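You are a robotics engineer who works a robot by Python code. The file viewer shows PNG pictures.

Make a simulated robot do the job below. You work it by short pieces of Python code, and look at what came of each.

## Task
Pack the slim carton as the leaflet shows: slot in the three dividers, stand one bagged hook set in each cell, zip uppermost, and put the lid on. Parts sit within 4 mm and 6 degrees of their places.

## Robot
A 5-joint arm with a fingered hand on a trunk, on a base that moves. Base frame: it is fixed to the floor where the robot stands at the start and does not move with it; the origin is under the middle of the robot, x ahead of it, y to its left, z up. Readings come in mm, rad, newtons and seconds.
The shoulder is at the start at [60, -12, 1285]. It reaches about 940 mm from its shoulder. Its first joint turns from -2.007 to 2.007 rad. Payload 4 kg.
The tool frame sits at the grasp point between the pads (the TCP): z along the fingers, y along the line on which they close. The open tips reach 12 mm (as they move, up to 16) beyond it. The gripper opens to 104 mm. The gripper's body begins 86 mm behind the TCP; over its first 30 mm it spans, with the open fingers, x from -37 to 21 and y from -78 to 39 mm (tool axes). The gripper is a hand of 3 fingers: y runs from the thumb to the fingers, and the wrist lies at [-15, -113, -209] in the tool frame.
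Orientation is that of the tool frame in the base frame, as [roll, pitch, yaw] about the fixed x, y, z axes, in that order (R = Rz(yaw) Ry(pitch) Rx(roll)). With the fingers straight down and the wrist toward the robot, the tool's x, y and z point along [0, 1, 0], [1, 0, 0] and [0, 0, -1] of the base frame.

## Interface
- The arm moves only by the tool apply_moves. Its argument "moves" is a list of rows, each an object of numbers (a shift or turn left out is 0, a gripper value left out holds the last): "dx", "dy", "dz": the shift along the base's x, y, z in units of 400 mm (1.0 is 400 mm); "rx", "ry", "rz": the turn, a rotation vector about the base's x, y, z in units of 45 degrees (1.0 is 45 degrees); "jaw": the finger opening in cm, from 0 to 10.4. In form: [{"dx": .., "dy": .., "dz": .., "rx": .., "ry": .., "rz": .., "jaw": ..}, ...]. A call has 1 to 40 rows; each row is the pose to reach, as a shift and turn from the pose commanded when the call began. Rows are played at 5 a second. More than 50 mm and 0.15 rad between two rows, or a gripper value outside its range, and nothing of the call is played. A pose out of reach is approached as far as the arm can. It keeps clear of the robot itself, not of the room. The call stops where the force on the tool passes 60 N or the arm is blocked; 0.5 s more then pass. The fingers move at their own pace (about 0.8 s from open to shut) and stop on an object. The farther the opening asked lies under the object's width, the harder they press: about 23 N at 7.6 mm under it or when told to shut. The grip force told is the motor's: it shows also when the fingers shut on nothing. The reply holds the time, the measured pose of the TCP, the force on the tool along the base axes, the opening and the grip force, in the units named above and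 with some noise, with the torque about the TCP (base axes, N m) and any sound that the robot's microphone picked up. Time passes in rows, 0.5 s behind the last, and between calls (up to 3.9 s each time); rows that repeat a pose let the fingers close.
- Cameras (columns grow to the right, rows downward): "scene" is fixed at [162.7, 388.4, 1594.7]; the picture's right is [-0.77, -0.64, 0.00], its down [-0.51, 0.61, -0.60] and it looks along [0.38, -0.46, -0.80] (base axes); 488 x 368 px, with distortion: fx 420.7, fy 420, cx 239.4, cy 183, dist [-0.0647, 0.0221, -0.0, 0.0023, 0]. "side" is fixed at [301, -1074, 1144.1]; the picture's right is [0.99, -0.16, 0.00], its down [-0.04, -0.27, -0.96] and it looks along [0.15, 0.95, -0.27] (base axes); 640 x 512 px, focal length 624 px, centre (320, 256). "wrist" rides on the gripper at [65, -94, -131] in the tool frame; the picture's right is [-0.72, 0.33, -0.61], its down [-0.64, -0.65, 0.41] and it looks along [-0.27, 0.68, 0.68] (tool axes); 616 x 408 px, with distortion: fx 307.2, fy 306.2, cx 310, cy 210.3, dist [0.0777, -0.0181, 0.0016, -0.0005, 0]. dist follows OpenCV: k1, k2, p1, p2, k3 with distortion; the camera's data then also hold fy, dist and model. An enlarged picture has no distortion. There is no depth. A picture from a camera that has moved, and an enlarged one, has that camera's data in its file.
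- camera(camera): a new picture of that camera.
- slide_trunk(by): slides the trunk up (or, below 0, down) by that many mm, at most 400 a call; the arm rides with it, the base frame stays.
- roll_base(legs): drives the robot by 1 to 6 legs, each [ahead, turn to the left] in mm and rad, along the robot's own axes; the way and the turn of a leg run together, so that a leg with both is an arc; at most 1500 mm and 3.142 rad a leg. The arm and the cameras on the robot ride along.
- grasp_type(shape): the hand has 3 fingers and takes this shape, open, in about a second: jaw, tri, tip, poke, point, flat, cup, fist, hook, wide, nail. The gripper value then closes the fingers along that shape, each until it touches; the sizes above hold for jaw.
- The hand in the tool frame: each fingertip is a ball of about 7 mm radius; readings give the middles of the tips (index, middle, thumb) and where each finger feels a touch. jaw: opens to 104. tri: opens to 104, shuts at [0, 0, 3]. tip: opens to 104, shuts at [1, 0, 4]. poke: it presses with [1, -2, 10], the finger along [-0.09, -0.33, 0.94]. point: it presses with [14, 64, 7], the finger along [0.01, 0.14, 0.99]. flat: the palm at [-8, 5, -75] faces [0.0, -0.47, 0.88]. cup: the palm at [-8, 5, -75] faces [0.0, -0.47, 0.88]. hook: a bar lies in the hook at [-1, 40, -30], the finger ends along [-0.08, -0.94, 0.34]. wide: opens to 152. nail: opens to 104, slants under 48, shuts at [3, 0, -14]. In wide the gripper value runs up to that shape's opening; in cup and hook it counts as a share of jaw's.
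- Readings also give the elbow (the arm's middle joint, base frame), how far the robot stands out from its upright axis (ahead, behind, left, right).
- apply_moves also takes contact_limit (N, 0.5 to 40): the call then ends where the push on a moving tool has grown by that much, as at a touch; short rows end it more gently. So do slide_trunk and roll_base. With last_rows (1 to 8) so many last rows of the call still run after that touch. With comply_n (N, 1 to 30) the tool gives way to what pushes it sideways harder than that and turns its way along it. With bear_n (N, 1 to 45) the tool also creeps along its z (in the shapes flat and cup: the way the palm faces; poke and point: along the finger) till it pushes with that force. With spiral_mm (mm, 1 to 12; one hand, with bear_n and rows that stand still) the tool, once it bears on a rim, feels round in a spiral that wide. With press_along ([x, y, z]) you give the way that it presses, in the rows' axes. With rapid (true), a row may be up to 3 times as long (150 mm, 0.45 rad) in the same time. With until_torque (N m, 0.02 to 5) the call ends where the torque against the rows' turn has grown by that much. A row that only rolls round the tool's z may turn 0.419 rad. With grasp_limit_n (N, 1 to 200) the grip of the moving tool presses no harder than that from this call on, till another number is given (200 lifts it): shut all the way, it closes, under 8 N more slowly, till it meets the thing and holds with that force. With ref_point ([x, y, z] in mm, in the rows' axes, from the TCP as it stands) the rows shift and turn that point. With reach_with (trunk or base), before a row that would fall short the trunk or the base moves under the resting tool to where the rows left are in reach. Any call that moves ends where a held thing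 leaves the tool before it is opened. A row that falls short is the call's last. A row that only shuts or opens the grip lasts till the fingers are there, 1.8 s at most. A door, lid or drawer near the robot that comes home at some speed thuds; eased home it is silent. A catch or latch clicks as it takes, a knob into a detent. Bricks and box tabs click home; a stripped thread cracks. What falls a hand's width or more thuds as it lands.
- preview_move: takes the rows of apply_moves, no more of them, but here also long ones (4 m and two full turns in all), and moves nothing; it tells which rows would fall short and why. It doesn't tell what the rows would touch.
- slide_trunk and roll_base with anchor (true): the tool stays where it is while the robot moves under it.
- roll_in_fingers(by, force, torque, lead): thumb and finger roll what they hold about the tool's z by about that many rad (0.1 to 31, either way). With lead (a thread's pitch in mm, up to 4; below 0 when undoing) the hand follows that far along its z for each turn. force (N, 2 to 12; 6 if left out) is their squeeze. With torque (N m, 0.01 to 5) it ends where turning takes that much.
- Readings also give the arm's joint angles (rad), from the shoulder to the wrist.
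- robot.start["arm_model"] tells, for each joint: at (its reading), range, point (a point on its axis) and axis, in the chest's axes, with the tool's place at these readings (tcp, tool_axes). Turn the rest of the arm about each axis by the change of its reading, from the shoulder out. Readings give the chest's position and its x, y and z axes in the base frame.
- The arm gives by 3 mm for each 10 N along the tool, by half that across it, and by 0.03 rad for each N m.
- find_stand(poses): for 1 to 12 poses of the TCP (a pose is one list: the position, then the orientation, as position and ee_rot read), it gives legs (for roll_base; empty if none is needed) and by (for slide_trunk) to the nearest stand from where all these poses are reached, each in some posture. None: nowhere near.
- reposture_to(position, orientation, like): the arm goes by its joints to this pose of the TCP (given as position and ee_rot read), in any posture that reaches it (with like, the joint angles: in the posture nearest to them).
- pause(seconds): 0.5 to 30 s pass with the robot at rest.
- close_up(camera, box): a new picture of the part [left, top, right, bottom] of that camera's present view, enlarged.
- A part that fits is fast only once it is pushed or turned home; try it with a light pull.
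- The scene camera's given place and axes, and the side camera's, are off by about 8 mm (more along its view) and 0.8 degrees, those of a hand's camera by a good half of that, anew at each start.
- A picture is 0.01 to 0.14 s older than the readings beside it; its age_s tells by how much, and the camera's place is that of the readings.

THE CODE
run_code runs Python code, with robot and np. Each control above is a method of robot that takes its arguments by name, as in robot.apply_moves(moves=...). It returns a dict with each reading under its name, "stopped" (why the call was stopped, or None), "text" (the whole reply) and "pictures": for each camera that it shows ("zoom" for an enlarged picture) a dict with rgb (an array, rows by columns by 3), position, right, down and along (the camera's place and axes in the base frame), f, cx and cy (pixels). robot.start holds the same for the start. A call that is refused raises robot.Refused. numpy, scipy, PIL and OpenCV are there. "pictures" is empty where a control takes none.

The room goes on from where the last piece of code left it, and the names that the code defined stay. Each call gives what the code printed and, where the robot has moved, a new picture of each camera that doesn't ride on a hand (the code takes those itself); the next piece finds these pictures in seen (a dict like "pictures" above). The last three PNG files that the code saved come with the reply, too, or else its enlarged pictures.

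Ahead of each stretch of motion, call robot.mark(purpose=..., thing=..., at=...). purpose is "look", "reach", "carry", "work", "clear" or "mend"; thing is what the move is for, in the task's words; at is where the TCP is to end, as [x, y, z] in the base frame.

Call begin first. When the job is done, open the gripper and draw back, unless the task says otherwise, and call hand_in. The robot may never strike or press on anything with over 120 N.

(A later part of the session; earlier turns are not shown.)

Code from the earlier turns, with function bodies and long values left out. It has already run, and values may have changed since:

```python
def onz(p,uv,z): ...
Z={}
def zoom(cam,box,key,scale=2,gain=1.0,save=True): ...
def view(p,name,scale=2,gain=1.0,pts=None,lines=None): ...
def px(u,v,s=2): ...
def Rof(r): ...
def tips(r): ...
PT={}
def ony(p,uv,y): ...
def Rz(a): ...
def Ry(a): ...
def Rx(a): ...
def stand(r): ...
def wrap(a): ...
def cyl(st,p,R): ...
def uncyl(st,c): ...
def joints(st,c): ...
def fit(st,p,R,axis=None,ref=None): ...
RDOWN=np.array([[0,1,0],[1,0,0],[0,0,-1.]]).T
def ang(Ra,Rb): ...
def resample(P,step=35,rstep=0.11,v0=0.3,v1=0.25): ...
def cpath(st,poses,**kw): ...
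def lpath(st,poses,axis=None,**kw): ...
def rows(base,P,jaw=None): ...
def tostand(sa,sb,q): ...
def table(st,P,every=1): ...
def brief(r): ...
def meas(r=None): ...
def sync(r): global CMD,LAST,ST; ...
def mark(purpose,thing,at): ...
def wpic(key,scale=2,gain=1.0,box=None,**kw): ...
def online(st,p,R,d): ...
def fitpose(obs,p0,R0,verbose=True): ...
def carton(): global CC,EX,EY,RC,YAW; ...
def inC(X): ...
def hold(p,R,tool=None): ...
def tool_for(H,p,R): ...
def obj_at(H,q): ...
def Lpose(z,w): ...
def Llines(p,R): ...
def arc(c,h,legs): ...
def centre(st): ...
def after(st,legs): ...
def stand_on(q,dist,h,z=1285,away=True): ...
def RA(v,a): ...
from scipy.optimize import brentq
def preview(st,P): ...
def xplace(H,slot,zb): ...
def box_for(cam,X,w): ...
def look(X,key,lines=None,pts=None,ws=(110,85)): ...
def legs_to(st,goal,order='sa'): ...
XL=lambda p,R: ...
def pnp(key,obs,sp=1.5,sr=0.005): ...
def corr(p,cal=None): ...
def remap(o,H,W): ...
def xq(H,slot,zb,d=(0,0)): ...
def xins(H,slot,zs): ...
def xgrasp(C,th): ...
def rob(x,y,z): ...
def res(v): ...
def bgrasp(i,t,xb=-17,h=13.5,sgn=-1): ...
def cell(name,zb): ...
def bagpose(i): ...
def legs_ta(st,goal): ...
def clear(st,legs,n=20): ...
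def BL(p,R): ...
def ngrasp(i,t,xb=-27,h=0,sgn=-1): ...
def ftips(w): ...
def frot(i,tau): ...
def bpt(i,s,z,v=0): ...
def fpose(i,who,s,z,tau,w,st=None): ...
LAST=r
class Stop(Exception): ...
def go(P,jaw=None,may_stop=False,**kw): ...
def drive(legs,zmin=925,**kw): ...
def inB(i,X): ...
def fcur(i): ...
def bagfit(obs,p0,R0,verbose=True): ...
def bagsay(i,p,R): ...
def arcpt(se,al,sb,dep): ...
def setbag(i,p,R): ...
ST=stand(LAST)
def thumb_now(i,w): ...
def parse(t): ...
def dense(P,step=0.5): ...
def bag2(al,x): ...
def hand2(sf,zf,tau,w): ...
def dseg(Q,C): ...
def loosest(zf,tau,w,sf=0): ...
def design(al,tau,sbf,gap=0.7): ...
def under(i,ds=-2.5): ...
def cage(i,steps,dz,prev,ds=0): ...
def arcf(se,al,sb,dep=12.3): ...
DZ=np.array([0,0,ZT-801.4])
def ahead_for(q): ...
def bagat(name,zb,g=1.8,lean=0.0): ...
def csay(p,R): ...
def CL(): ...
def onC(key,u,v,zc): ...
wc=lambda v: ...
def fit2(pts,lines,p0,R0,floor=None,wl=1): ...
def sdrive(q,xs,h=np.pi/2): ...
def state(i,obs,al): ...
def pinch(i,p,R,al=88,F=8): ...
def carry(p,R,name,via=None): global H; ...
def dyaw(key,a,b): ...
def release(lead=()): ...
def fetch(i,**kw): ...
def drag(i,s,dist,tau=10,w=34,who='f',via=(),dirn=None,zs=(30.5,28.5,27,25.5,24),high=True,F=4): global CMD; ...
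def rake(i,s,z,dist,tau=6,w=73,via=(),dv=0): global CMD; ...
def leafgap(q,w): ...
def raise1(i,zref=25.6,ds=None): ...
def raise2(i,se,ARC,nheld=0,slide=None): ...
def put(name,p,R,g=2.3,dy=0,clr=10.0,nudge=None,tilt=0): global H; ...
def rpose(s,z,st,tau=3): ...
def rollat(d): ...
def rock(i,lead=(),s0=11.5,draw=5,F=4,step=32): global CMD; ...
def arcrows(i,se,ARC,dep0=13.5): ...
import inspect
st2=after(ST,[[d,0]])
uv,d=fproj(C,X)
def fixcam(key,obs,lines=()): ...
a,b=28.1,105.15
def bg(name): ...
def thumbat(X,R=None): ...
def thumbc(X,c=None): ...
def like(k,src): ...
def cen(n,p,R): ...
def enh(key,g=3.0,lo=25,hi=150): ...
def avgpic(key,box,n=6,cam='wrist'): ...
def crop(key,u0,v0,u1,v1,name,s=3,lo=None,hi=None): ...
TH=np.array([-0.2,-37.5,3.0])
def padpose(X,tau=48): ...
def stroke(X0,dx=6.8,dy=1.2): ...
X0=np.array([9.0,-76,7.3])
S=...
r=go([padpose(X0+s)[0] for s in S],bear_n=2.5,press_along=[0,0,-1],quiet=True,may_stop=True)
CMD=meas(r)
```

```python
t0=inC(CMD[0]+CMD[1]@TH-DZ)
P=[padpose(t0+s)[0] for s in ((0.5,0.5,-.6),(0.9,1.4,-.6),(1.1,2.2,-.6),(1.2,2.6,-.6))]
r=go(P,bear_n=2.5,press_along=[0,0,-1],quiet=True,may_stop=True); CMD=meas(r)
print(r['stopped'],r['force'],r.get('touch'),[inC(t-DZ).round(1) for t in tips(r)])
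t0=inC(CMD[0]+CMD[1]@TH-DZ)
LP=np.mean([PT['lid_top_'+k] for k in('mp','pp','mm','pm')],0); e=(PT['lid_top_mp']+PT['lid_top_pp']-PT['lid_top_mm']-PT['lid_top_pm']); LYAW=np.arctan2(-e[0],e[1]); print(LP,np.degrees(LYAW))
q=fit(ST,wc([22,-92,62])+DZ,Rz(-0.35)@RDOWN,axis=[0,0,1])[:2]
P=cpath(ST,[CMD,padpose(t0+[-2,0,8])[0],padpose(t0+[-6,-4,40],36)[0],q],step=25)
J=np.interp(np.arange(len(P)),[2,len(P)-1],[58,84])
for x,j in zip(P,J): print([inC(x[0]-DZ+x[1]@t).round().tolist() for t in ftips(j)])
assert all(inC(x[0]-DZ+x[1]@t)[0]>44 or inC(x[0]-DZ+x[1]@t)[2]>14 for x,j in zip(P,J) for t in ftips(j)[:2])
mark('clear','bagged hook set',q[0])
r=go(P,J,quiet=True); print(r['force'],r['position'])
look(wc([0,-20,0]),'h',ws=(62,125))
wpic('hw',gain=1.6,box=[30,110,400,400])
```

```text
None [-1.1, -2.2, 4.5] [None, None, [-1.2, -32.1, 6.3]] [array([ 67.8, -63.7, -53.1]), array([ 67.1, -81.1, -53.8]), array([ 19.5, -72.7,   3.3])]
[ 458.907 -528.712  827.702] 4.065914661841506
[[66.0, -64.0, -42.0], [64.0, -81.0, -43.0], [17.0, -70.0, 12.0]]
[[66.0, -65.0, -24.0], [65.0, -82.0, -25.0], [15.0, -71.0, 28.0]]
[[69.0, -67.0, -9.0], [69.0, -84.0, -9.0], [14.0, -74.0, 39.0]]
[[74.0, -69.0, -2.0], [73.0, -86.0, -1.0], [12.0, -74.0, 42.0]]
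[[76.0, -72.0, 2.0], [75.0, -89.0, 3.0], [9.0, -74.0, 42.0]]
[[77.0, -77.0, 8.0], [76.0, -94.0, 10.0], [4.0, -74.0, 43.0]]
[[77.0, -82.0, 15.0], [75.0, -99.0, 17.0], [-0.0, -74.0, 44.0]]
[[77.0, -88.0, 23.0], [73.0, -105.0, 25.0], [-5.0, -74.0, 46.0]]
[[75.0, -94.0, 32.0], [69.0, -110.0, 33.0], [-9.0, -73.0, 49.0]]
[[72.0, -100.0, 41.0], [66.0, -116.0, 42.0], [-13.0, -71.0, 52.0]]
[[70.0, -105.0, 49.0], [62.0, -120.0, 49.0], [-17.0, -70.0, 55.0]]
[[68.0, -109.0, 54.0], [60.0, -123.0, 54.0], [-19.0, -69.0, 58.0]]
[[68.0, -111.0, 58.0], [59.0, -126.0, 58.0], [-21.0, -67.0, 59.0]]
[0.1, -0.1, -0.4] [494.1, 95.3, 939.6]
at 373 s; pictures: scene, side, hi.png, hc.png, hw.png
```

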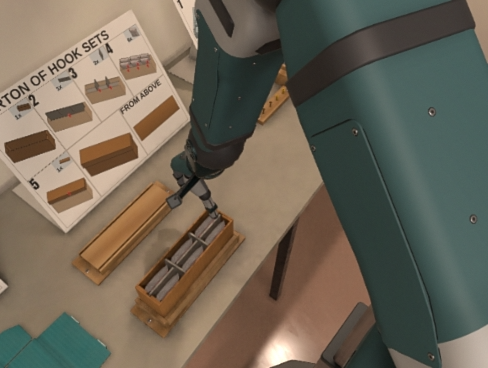

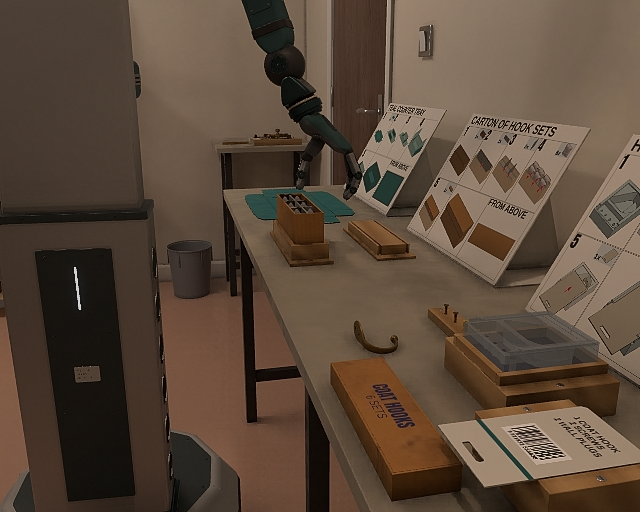

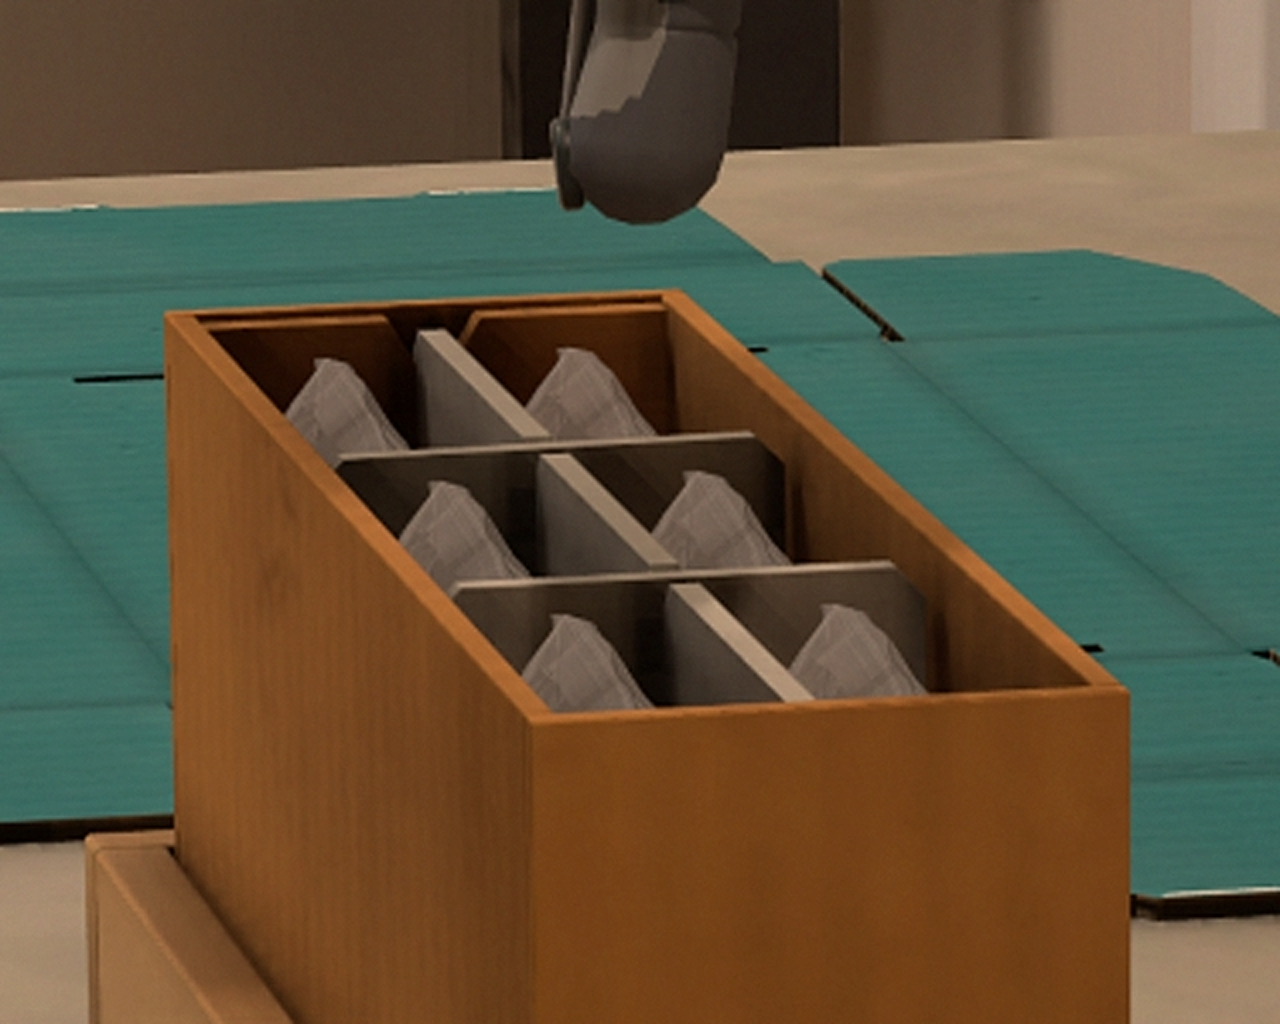

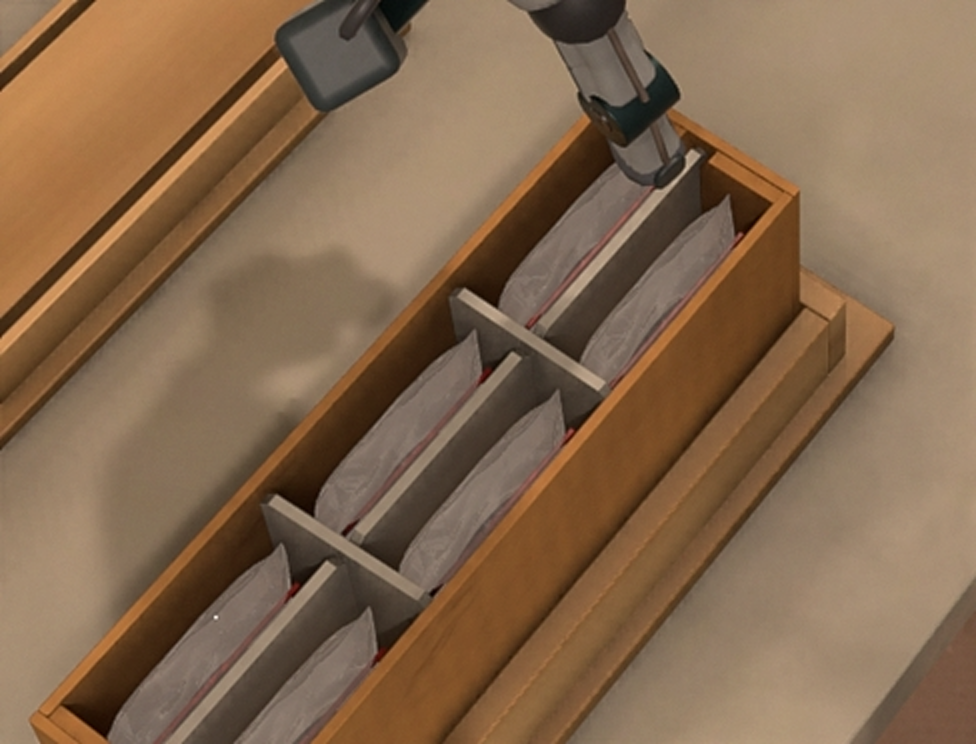

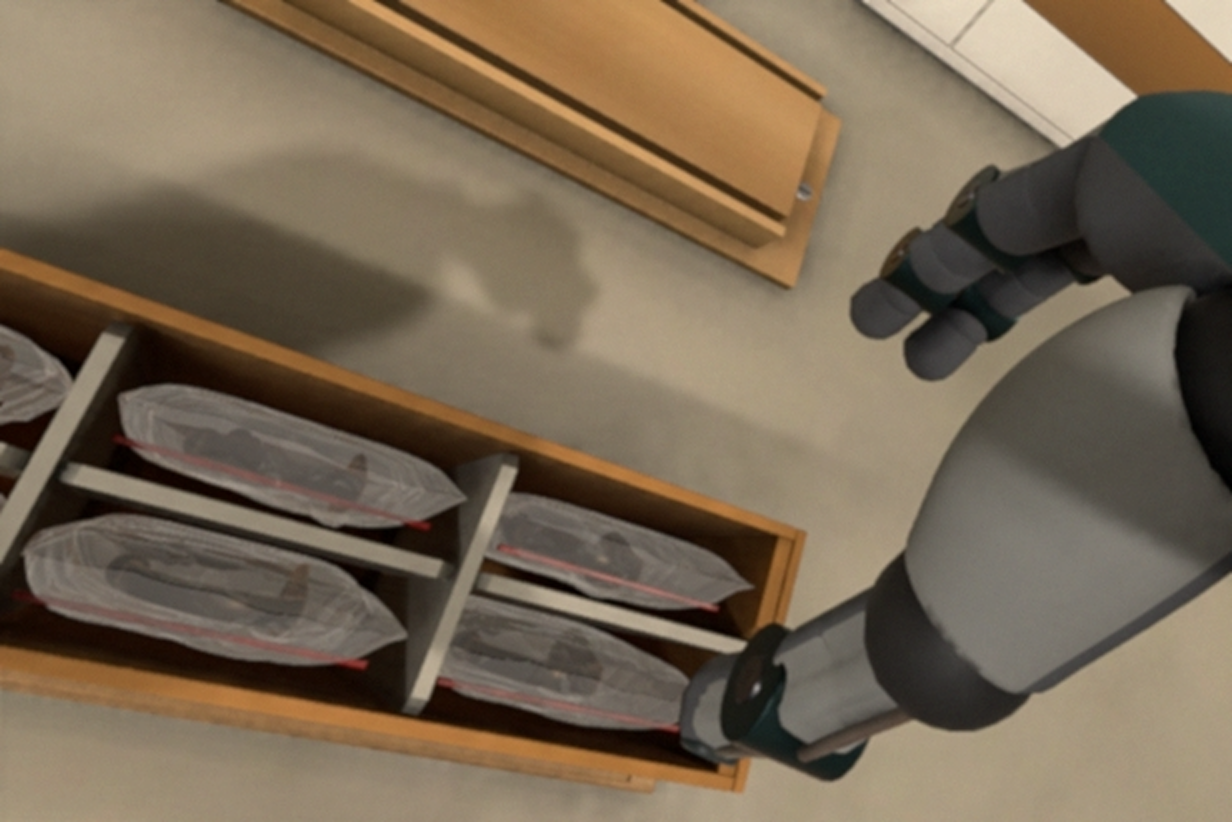

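```python
print(LAST['text']); print(CMD[0],cyl(ST,*CMD),cyl(ST,*meas()),ST,stand(LAST))
```

```text
time: 372.8
position: [494.1, 95.3, 939.6]
ee_rot: [-2.954, 0.087, 1.344]
force: [0.1, -0.1, -0.4]
wrist_torque: [-0.01, 0.01, 0.0]
opening: 80.2
finger_force: 0.1
shape: jaw
fingertips: [[5.9, 44.0, 5.3], [-11.0, 44.7, 4.7], [0.7, -47.7, 2.8]]
joint angles: [1.96, 0.822, 0.0, 1.986, 0.0, -0.133, -0.195]
elbow: [283.1, 175.7, 1489.6]
out of reach, approached as far as the arm can: row 10 (row 10: joint 1 at its end (1 is at the shoulder); short by 10.0 mm and 0.105 rad)
joints allow a turn about the tool's z of: [0.0, 0.0]
trunk travel left (down, up): [-798.0, 192.0]
robot x, y, heading: [30.1, 221.1, 1.561]
stands out: [286.0, 286.0, 326.0, 540.0]
chest position: [32.8, 222.9, 1284.8]
chest axes: [[0.0113, 0.9999, 0.0001], [-0.9999, 0.0113, 0.0001], [0.0001, -0.0001, 1.0]]
stops so far: 1
[483.763  86.009 957.458] (array([  -0.442,  377.701, 1166.696,    2.496,   -0.   ]), np.float64(6.129474299815834e-17)) (array([  -0.402,  425.097, 1166.787,    2.676,   -0.196]), np.float64(0.0004186432186634049)) [  33.372  282.594 1284.824    1.56 ] [  33.478  282.894 1284.806    1.559]
at 373 s; pictures: none, as the robot has not moved
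```

```python
CMD=meas(); print([inC(t-DZ).round(1) for t in tips(LAST)])
Ci=fixcam('hi',[([a,b,0],680,290),([-a,b,0],164,312),([a,-b,0],1129,690),([-a,-b,0],532,726)])
print('P');dyaw('hc',(271,497),(426,596)); dyaw('hi2',(343,456),(753,434))
print('M');dyaw('hc',(461,291),(604,388)); dyaw('hi2',(460,585),(892,563))
avgpic('w4',[40,255,200,375],4); avgpic('w5',[160,270,290,380],4)
enh('w4',lo=30,hi=105); enh('w5',lo=25,hi=95)
```

```text
[array([ 74.7, -91.5,  30.3]), array([  70.5, -107.8,   32.2]), array([-11.9, -68.3,  50.2])]
cam [0.1 1.6 1.1] [-0.05  0.11 -0.03] res [-0.1 -0.   0.1  0.1 -0.1  0.2  0.1 -0.3]
P
[21.9 33.6 -1.8] [-23.   31.4  -1.8] yaw 2.8 y at middle 32.6
[21.2 32.9 -1.8] [-21.8  31.7  -1.8] yaw 1.5 y at middle 32.3
M
[ 21.3 -34.2  -1.8] [-22.8 -33.9  -1.8] yaw -0.4 y at middle -34.0
[ 21.1 -34.3  -1.8] [-21.9 -34.3  -1.8] yaw 0.1 y at middle -34.3
at 373 s; pictures: w4.png, w5.png
```

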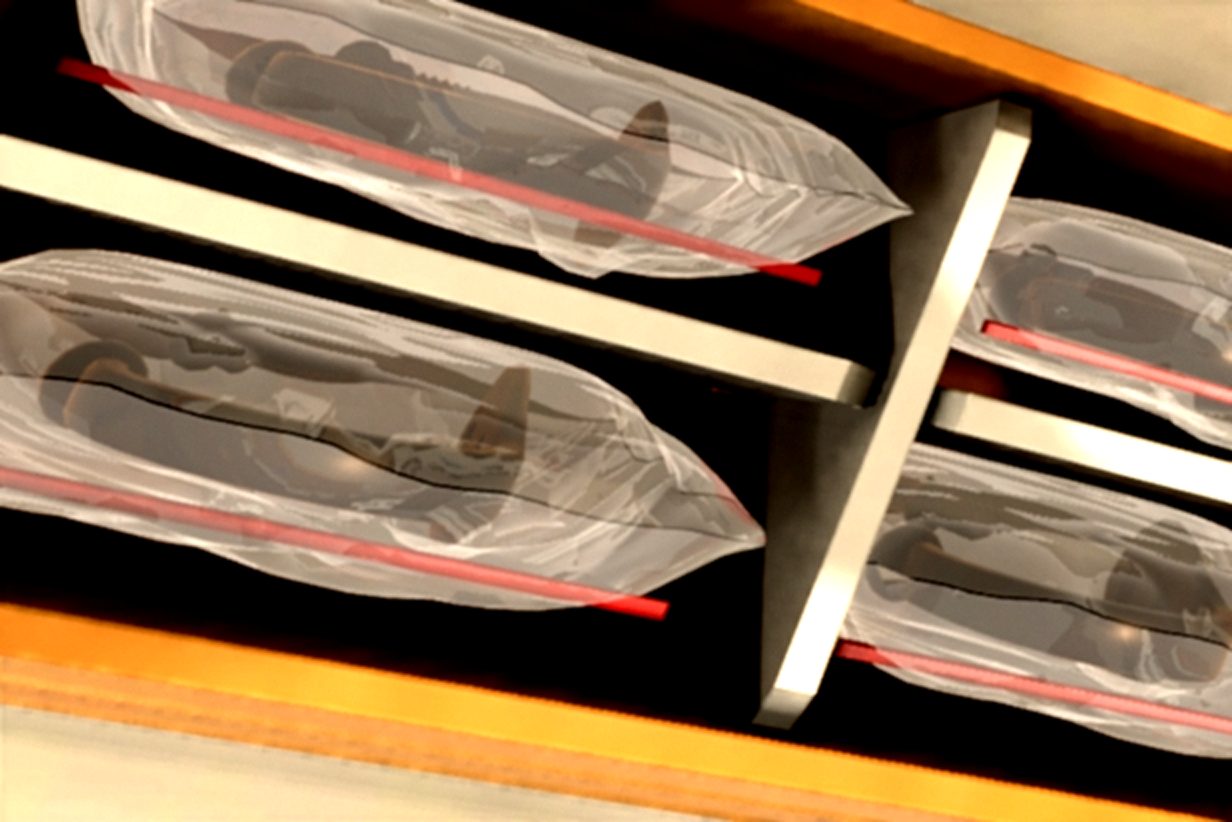

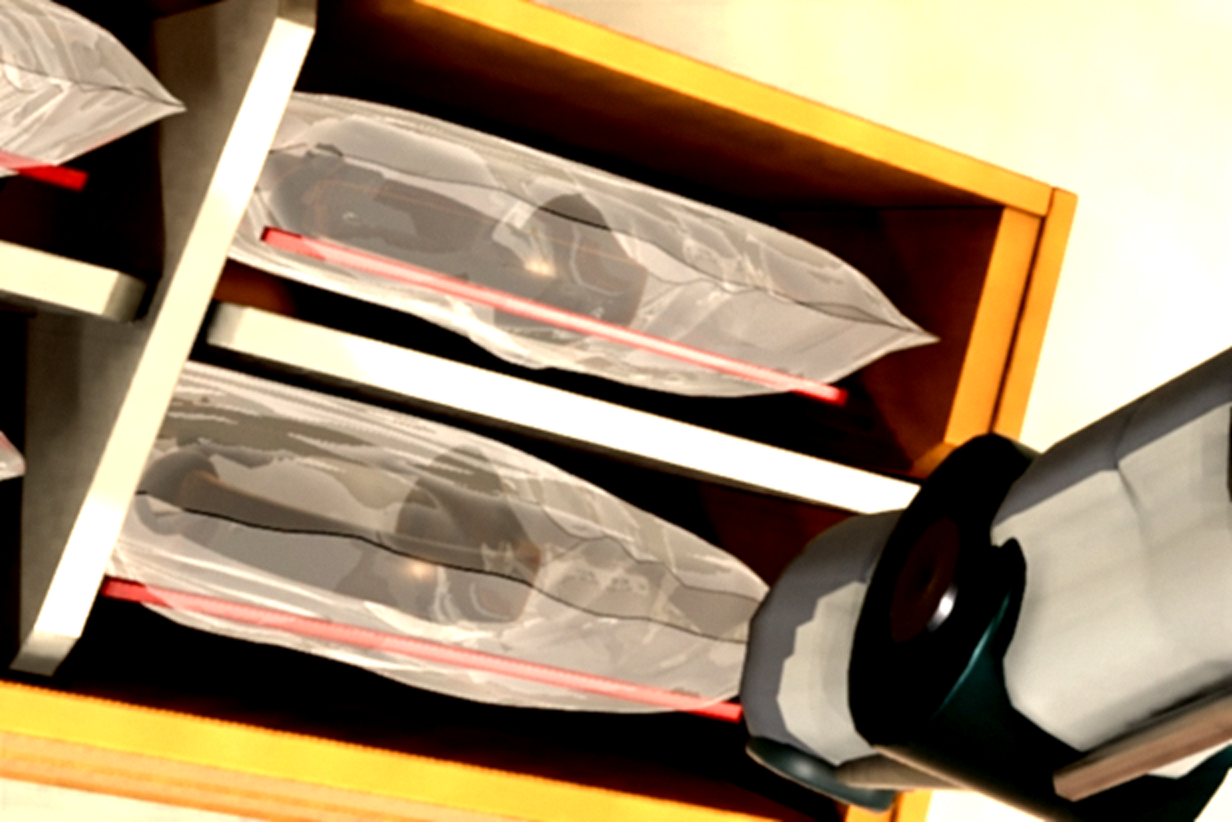

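```python
fixcam('hw',[([a,-b,0],805,532),([-a,-b,0],742,792)],[([a,b,0],[a,-b,0],1,250),([25.1,b,0],[25.1,-b,0],1,270),([-25.1,b,0],[-25.1,-b,0],1,645),([-a,b,0],[-a,-b,0],1,668)])
like('w4','hw'); like('w5','hw'); print(inC(Z['hw2']['position']).round(1))
for n,k,zz,bl in [('fM','w42',[(60,66),(820,277)],(275,84)),('nM','w42',[(1,480),(667,610)],(94,394)),('fR','w52',[(265,236),(846,397)],(312,196)),('nR','w52',[(106,587),(740,712)],(178,491))]:
    zs=[onC(k,*u,-13.3) for u in zz]; B=onC(k,*bl,-48)
    xz=lambda y:np.interp(y,[zs[1][1],zs[0][1]],[zs[1][0],zs[0][0]])
    print(n,np.round(zs,1).tolist(),'ball',B.round(1),'lean',np.degrees((B[0]-xz(B[1])-2.95)/34.7).round(1))
```

```text
cam [-0.9  0.2 -0.6] [-0.1  -0.12 -0.05] res [ 0.2 -0.  -0.2  0.  -0.  -0.1  0.1  0. ]
[ -5.4  10.4 188.1]
fM [[6.9, 26.5, -13.3], [7.1, -27.0, -13.3]] ball [ 12.4  14.9 -48. ] lean 4.1
nM [[-19.5, 17.2, -13.3], [-19.3, -26.2, -13.3]] ball [-14.5  15.6 -48. ] lean 3.4
fR [[6.8, -41.3, -13.3], [7.0, -95.0, -13.3]] ball [ 13.4 -53.  -48. ] lean 5.9
nR [[-19.5, -39.8, -13.3], [-19.4, -93.3, -13.3]] ball [-13.4 -51.2 -48. ] lean 5.2
at 373 s; pictures: none, as the robot has not moved
```

```python
avgpic('w5',[160,270,290,380],10)
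crop('w5',230,100,680,400,'a1',s=2.8,lo=40,hi=75); crop('w5',100,400,560,700,'a2',s=2.8,lo=34,hi=72)
```

```text
at 373 s; pictures: w5.png, a1.png, a2.png
```

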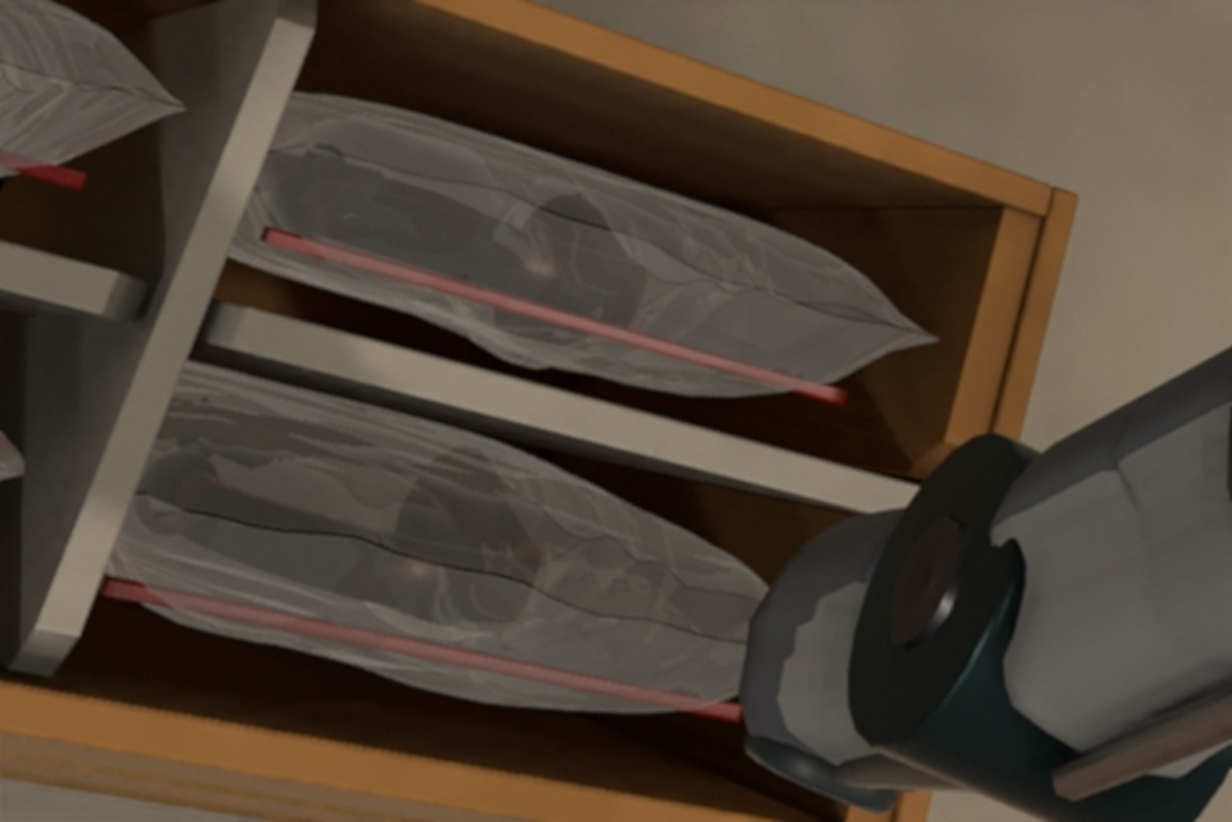

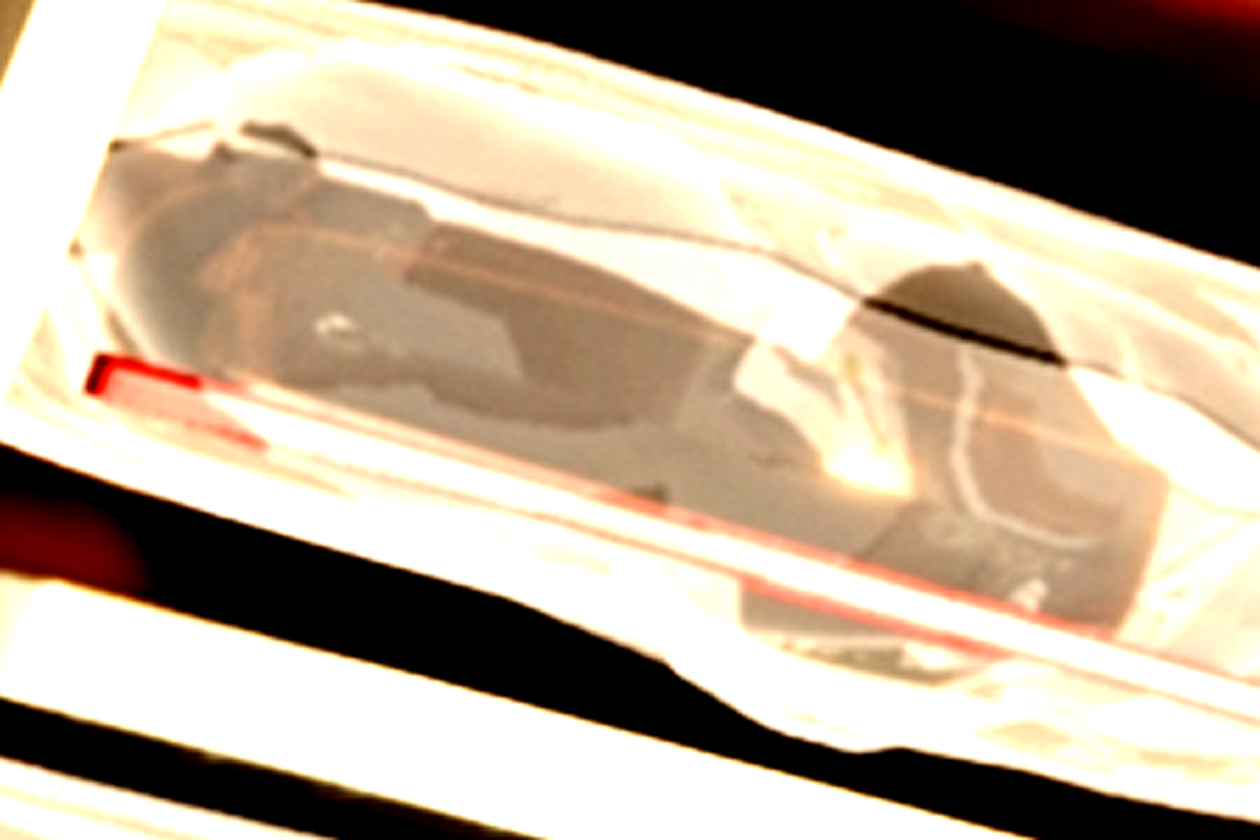

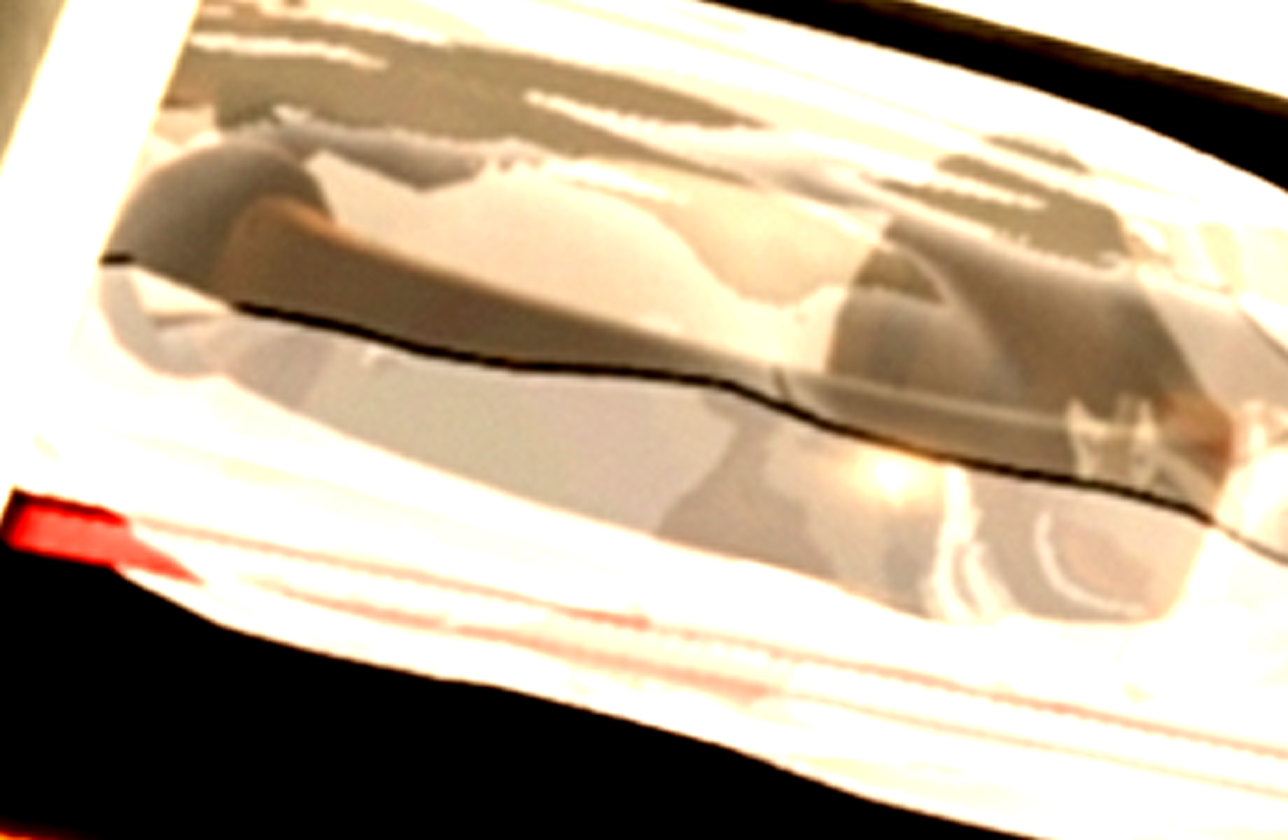

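```python
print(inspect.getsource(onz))
zoom('side',[320,340,490,512],'lid1',save=False)
C1=corr(Z['lid1'])
def onZ(key,u,v,z):
    C=corr(Z[key]); uu,vv=px(u,v); d=np.array(C['along'])+np.array(C['right'])*(uu-C['cx'])/C['f']+np.array(C['down'])*(vv-C['cy'])/C['f']
    o=np.array(C['position']); return o+d*(z-o[2])/d[2]
print('tray base',onZ('lid1',873,160,801.4).round(),onZ('lid1',1113,414,801.4).round(),'card',onZ('lid1',836,506,846).round(),onZ('lid1',1115,877,846).round())
print('lid',[onZ('lid1',*u,827.7).round(1) for u in((197,134),(509,104),(562,792),(983,738))])
RL=Rz(LYAW); LEX,LEY=RL[:,0],RL[:,1]
qg=(np.array([LP[0],LP[1],820.0])+LEY*1.3+DZ,RL@RDOWN)
d=ahead_for(qg); st2=after(ST,[[d,0]]); print(d,st2,clear(ST,[[d,0]]),cyl(st2,*qg))
q=fit(ST,*tostand(st2,ST,qg))[:2]
r=robot.preview_move(moves=rows(CMD,cpath(ST,[CMD,q],step=60,rstep=.2))); print(r['text'].split('\nfingertips')[0])
```

```text
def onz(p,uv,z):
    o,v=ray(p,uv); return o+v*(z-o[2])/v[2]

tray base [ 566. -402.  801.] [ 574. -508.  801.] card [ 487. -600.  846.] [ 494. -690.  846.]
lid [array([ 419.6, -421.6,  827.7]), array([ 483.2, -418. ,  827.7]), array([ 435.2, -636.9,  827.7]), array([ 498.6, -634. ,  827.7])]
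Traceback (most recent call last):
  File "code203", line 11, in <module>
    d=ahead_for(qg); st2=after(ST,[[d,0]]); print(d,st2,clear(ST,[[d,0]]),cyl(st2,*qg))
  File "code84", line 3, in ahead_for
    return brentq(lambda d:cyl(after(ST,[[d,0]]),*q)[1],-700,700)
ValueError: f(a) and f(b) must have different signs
at 373 s; pictures: 626_zoom.png
```

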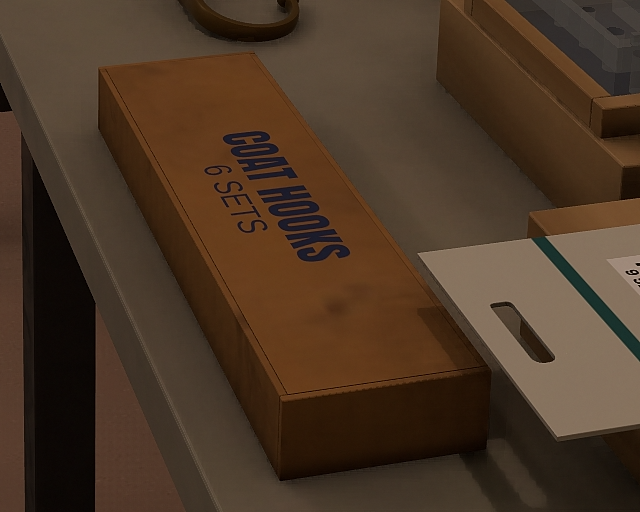

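```python
def ahead_for(q):
    y0=q[0][1]-ST[1]
    return brentq(lambda d:cyl(after(ST,[[d,0]]),*q)[1],y0-300,y0+300)
d=ahead_for(qg); st2=after(ST,[[d,0]]); print(d,st2,clear(ST,[[d,0]]),cyl(st2,*qg))
q=fit(ST,*tostand(st2,ST,qg))[:2]
r=robot.preview_move(moves=rows(CMD,cpath(ST,[CMD,q],step=60,rstep=.2))); print(r['text'].split('\nfingertips')[0])
print('hand after drive',tostand(ST,st2,CMD)[0].round())
```

```text
-856.075916781857 [  23.784 -573.428 1284.824    1.56 ] (63, 186) (array([   0.071,  323.706, 1027.138,    2.496,   -0.   ]), np.float64(-1.9425020134176702e-16))
every row is in reach
hand after drive [ 485. -761.  940.]
at 373 s; pictures: scene, side
```

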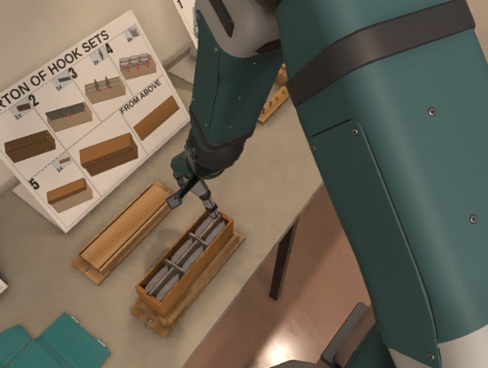

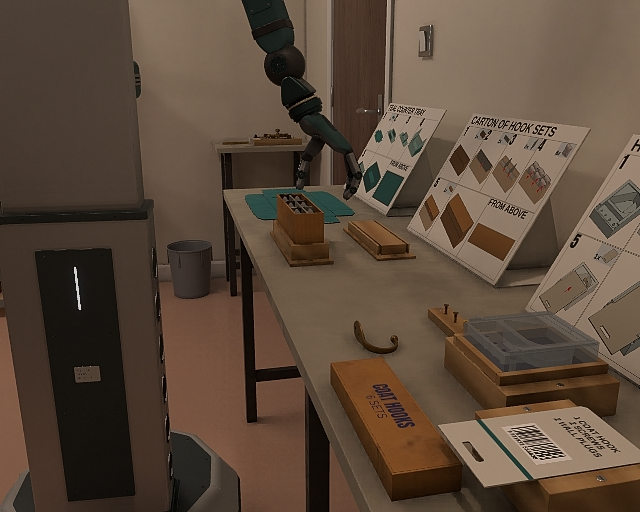

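```python
mark('reach','lid',qg[0])
drive([[d,0]])
def lidgrasp(z):
    s=brentq(lambda s:cyl(ST,qg[0]+LEY*s,qg[1])[1],-80,80); s0=np.clip(s,-6,6)
    p_,R_,t=fit(ST,qg[0]+LEY*s0+[0,0,z],qg[1],axis=[0,0,1]); return p_,R_,s,np.degrees(t)
print(lidgrasp(0)[2:])
q=lidgrasp(32)[:2]
mid=fit(ST,lidgrasp(85)[0]+[3,-45,0],qg[1],axis=[0,0,1])[:2]
P=cpath(ST,[CMD,mid,q],step=35)
print([x[0].round().tolist() for x in P])
r=go(P,86,grasp_limit_n=10,quiet=True); print(r['position'],r['force'],r['opening'],[t.round(1) for t in tips(r)])
look(np.array([LP[0],LP[1],835]),'h',ws=(110,0),pts=[t-DZ for t in tips(r)])
wpic('hw',gain=1.3)
```

```text
{'stopped': None, 'time': 377.3, 'position': [481.6, -754.2, 939.3], 'ee_rot': [-2.955, 0.087, 1.336], 'force': [-0.1, 0.2, -0.4], 'wrist_torque': [-0.01, -0.02, -0.02], 'opening': 80.2, 'finger_force': 0.0, 'fingertips': [[5.9, 44.0, 5.3], [-11.0, 44.7, 4.7], [0.7, -47.7, 2.8]], 'joint angles': [1.96, 0.822, 0.0, 1.986, 0.0, -0.133, -0.194], 'robot x, y, heading': [19.1, -628.6, 1.55], 'chest position': [19.8, -623.5, 1285.6]}
   {'stops so far': 1}
stand [  20.886 -563.512 1285.558    1.553] [286.0, 286.0, 326.0, 540.0]
(10.09637540664594, np.float64(-0.5342379294068808))
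[[481.0, -739.0, 940.0], [480.0, -714.0, 941.0], [476.0, -682.0, 940.0], [472.0, -648.0, 935.0], [467.0, -616.0, 927.0], [463.0, -585.0, 913.0], [461.0, -557.0, 896.0], [460.0, -539.0, 876.0], [459.0, -528.0, 860.0], [458.0, -521.0, 850.0]]
[459.3, -520.9, 850.6] [0.2, -1.2, 0.5] 88.7 [array([ 510.5, -511.6,  846.2]), array([ 509.8, -529.1,  846.6]), array([ 409.1, -523.6,  847.7])]
at 380 s; pictures: scene, side, hi.png, hw.png
```

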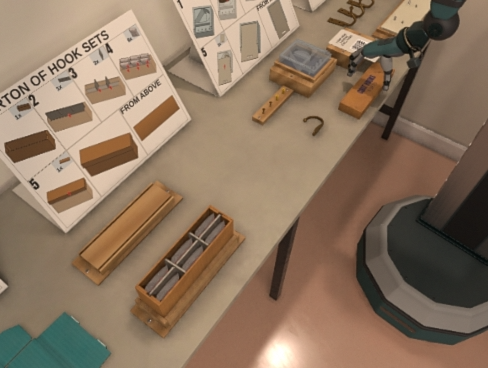

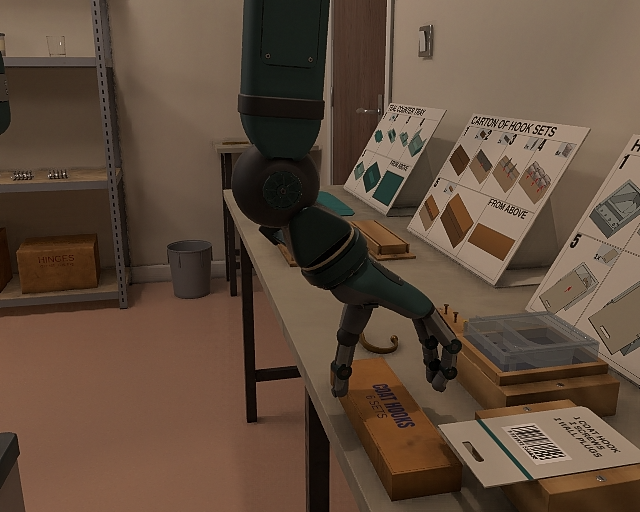

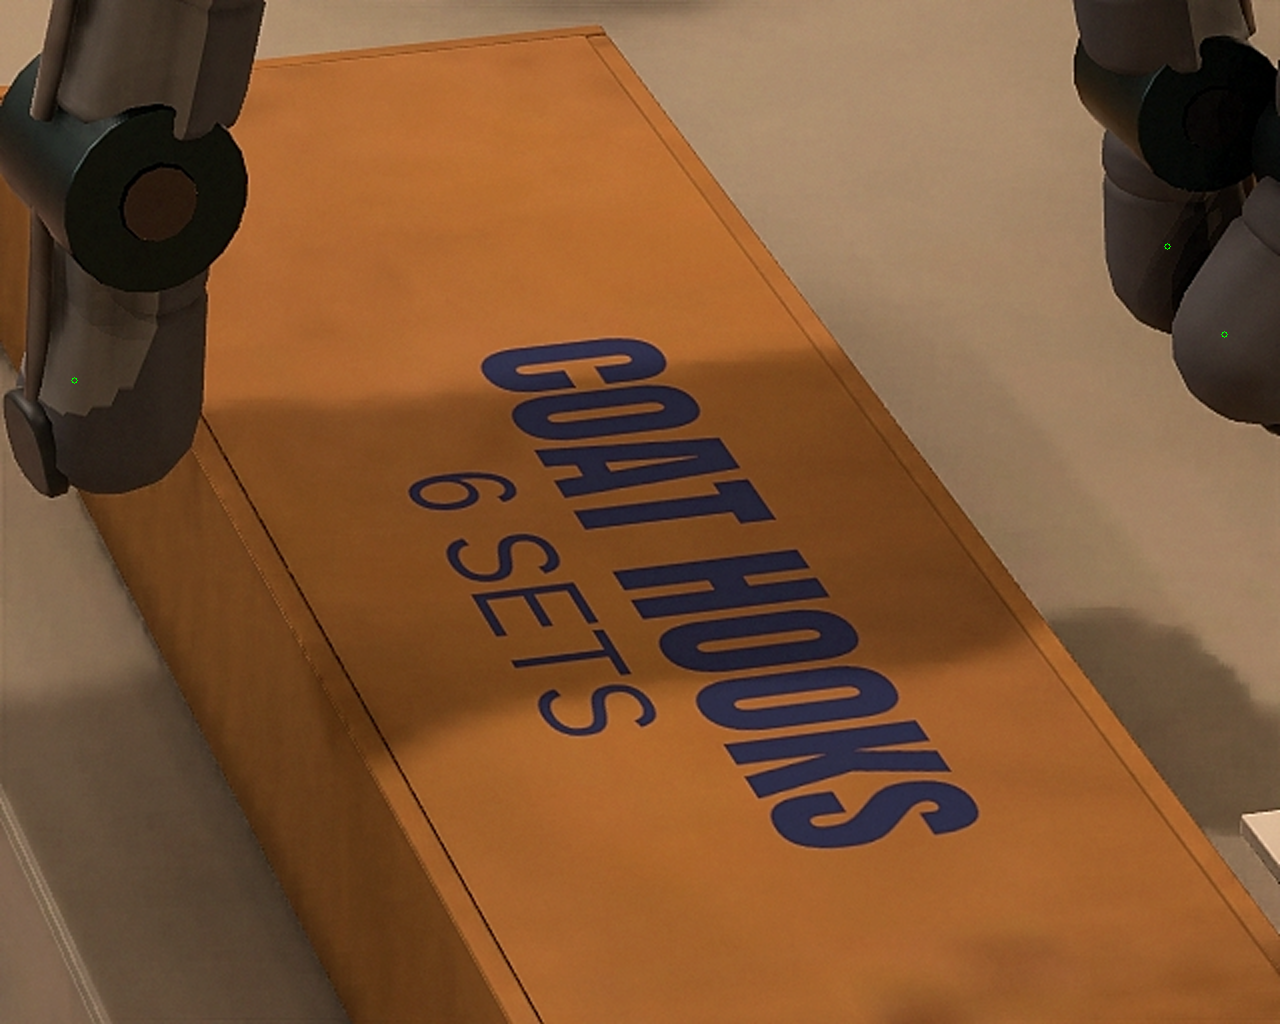

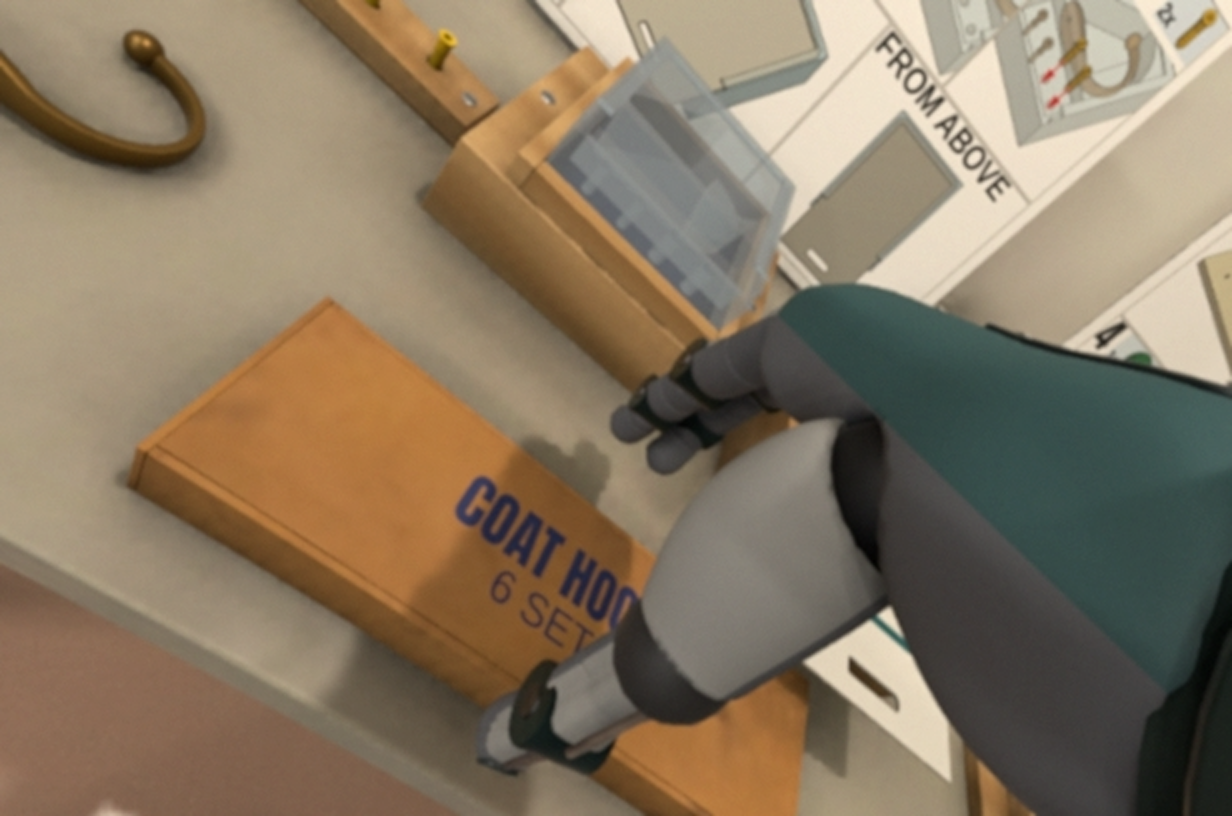

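```python
def lg(z,dx=0): return fit(ST,qg[0]+LEY*0.5+LEX*(dx-2.8)+[0,0,z],qg[1],axis=[0,0,1])[:2]
P=cpath(ST,[CMD,lg(14),lg(0)],step=18)
r=go(P+[lg(0)],[84]*(len(P)-1)+[78,0],grasp_limit_n=10,quiet=True)
print(r['text'][:420])
zoom('side',[305,335,490,512],'hi',save=False); view(corr(Z['hi']),'hi',2,1.8,pts=[t-DZ for t in tips(r)])
wpic('hw',gain=1.3)
```

```text
time: 382.2
position: [456.8, -526.7, 819.1]
ee_rot: [3.14, 0.001, 1.623]
force: [0.2, -0.1, 0.7]
wrist_torque: [0.01, -0.04, 0.01]
opening: 59.3
finger_force: 10.3
shape: jaw
fingertips: [[6.3, 35.0, 4.3], [-10.6, 34.5, 3.4], [0.3, -39.5, 3.1]]
touch: [[6.7, 29.4, 4.1], [-10.9, 29.9, 3.6], [0.3, -34.1, 3.0]]
joint angles: [1.501, 1.168, 0.0, 2.089, 0.0, -0.763, -0.002]
elbow: [347.4, -546.2, 1384.3]
joints allow a t
at 382 s; pictures: scene, side, hi.png, hw.png
```

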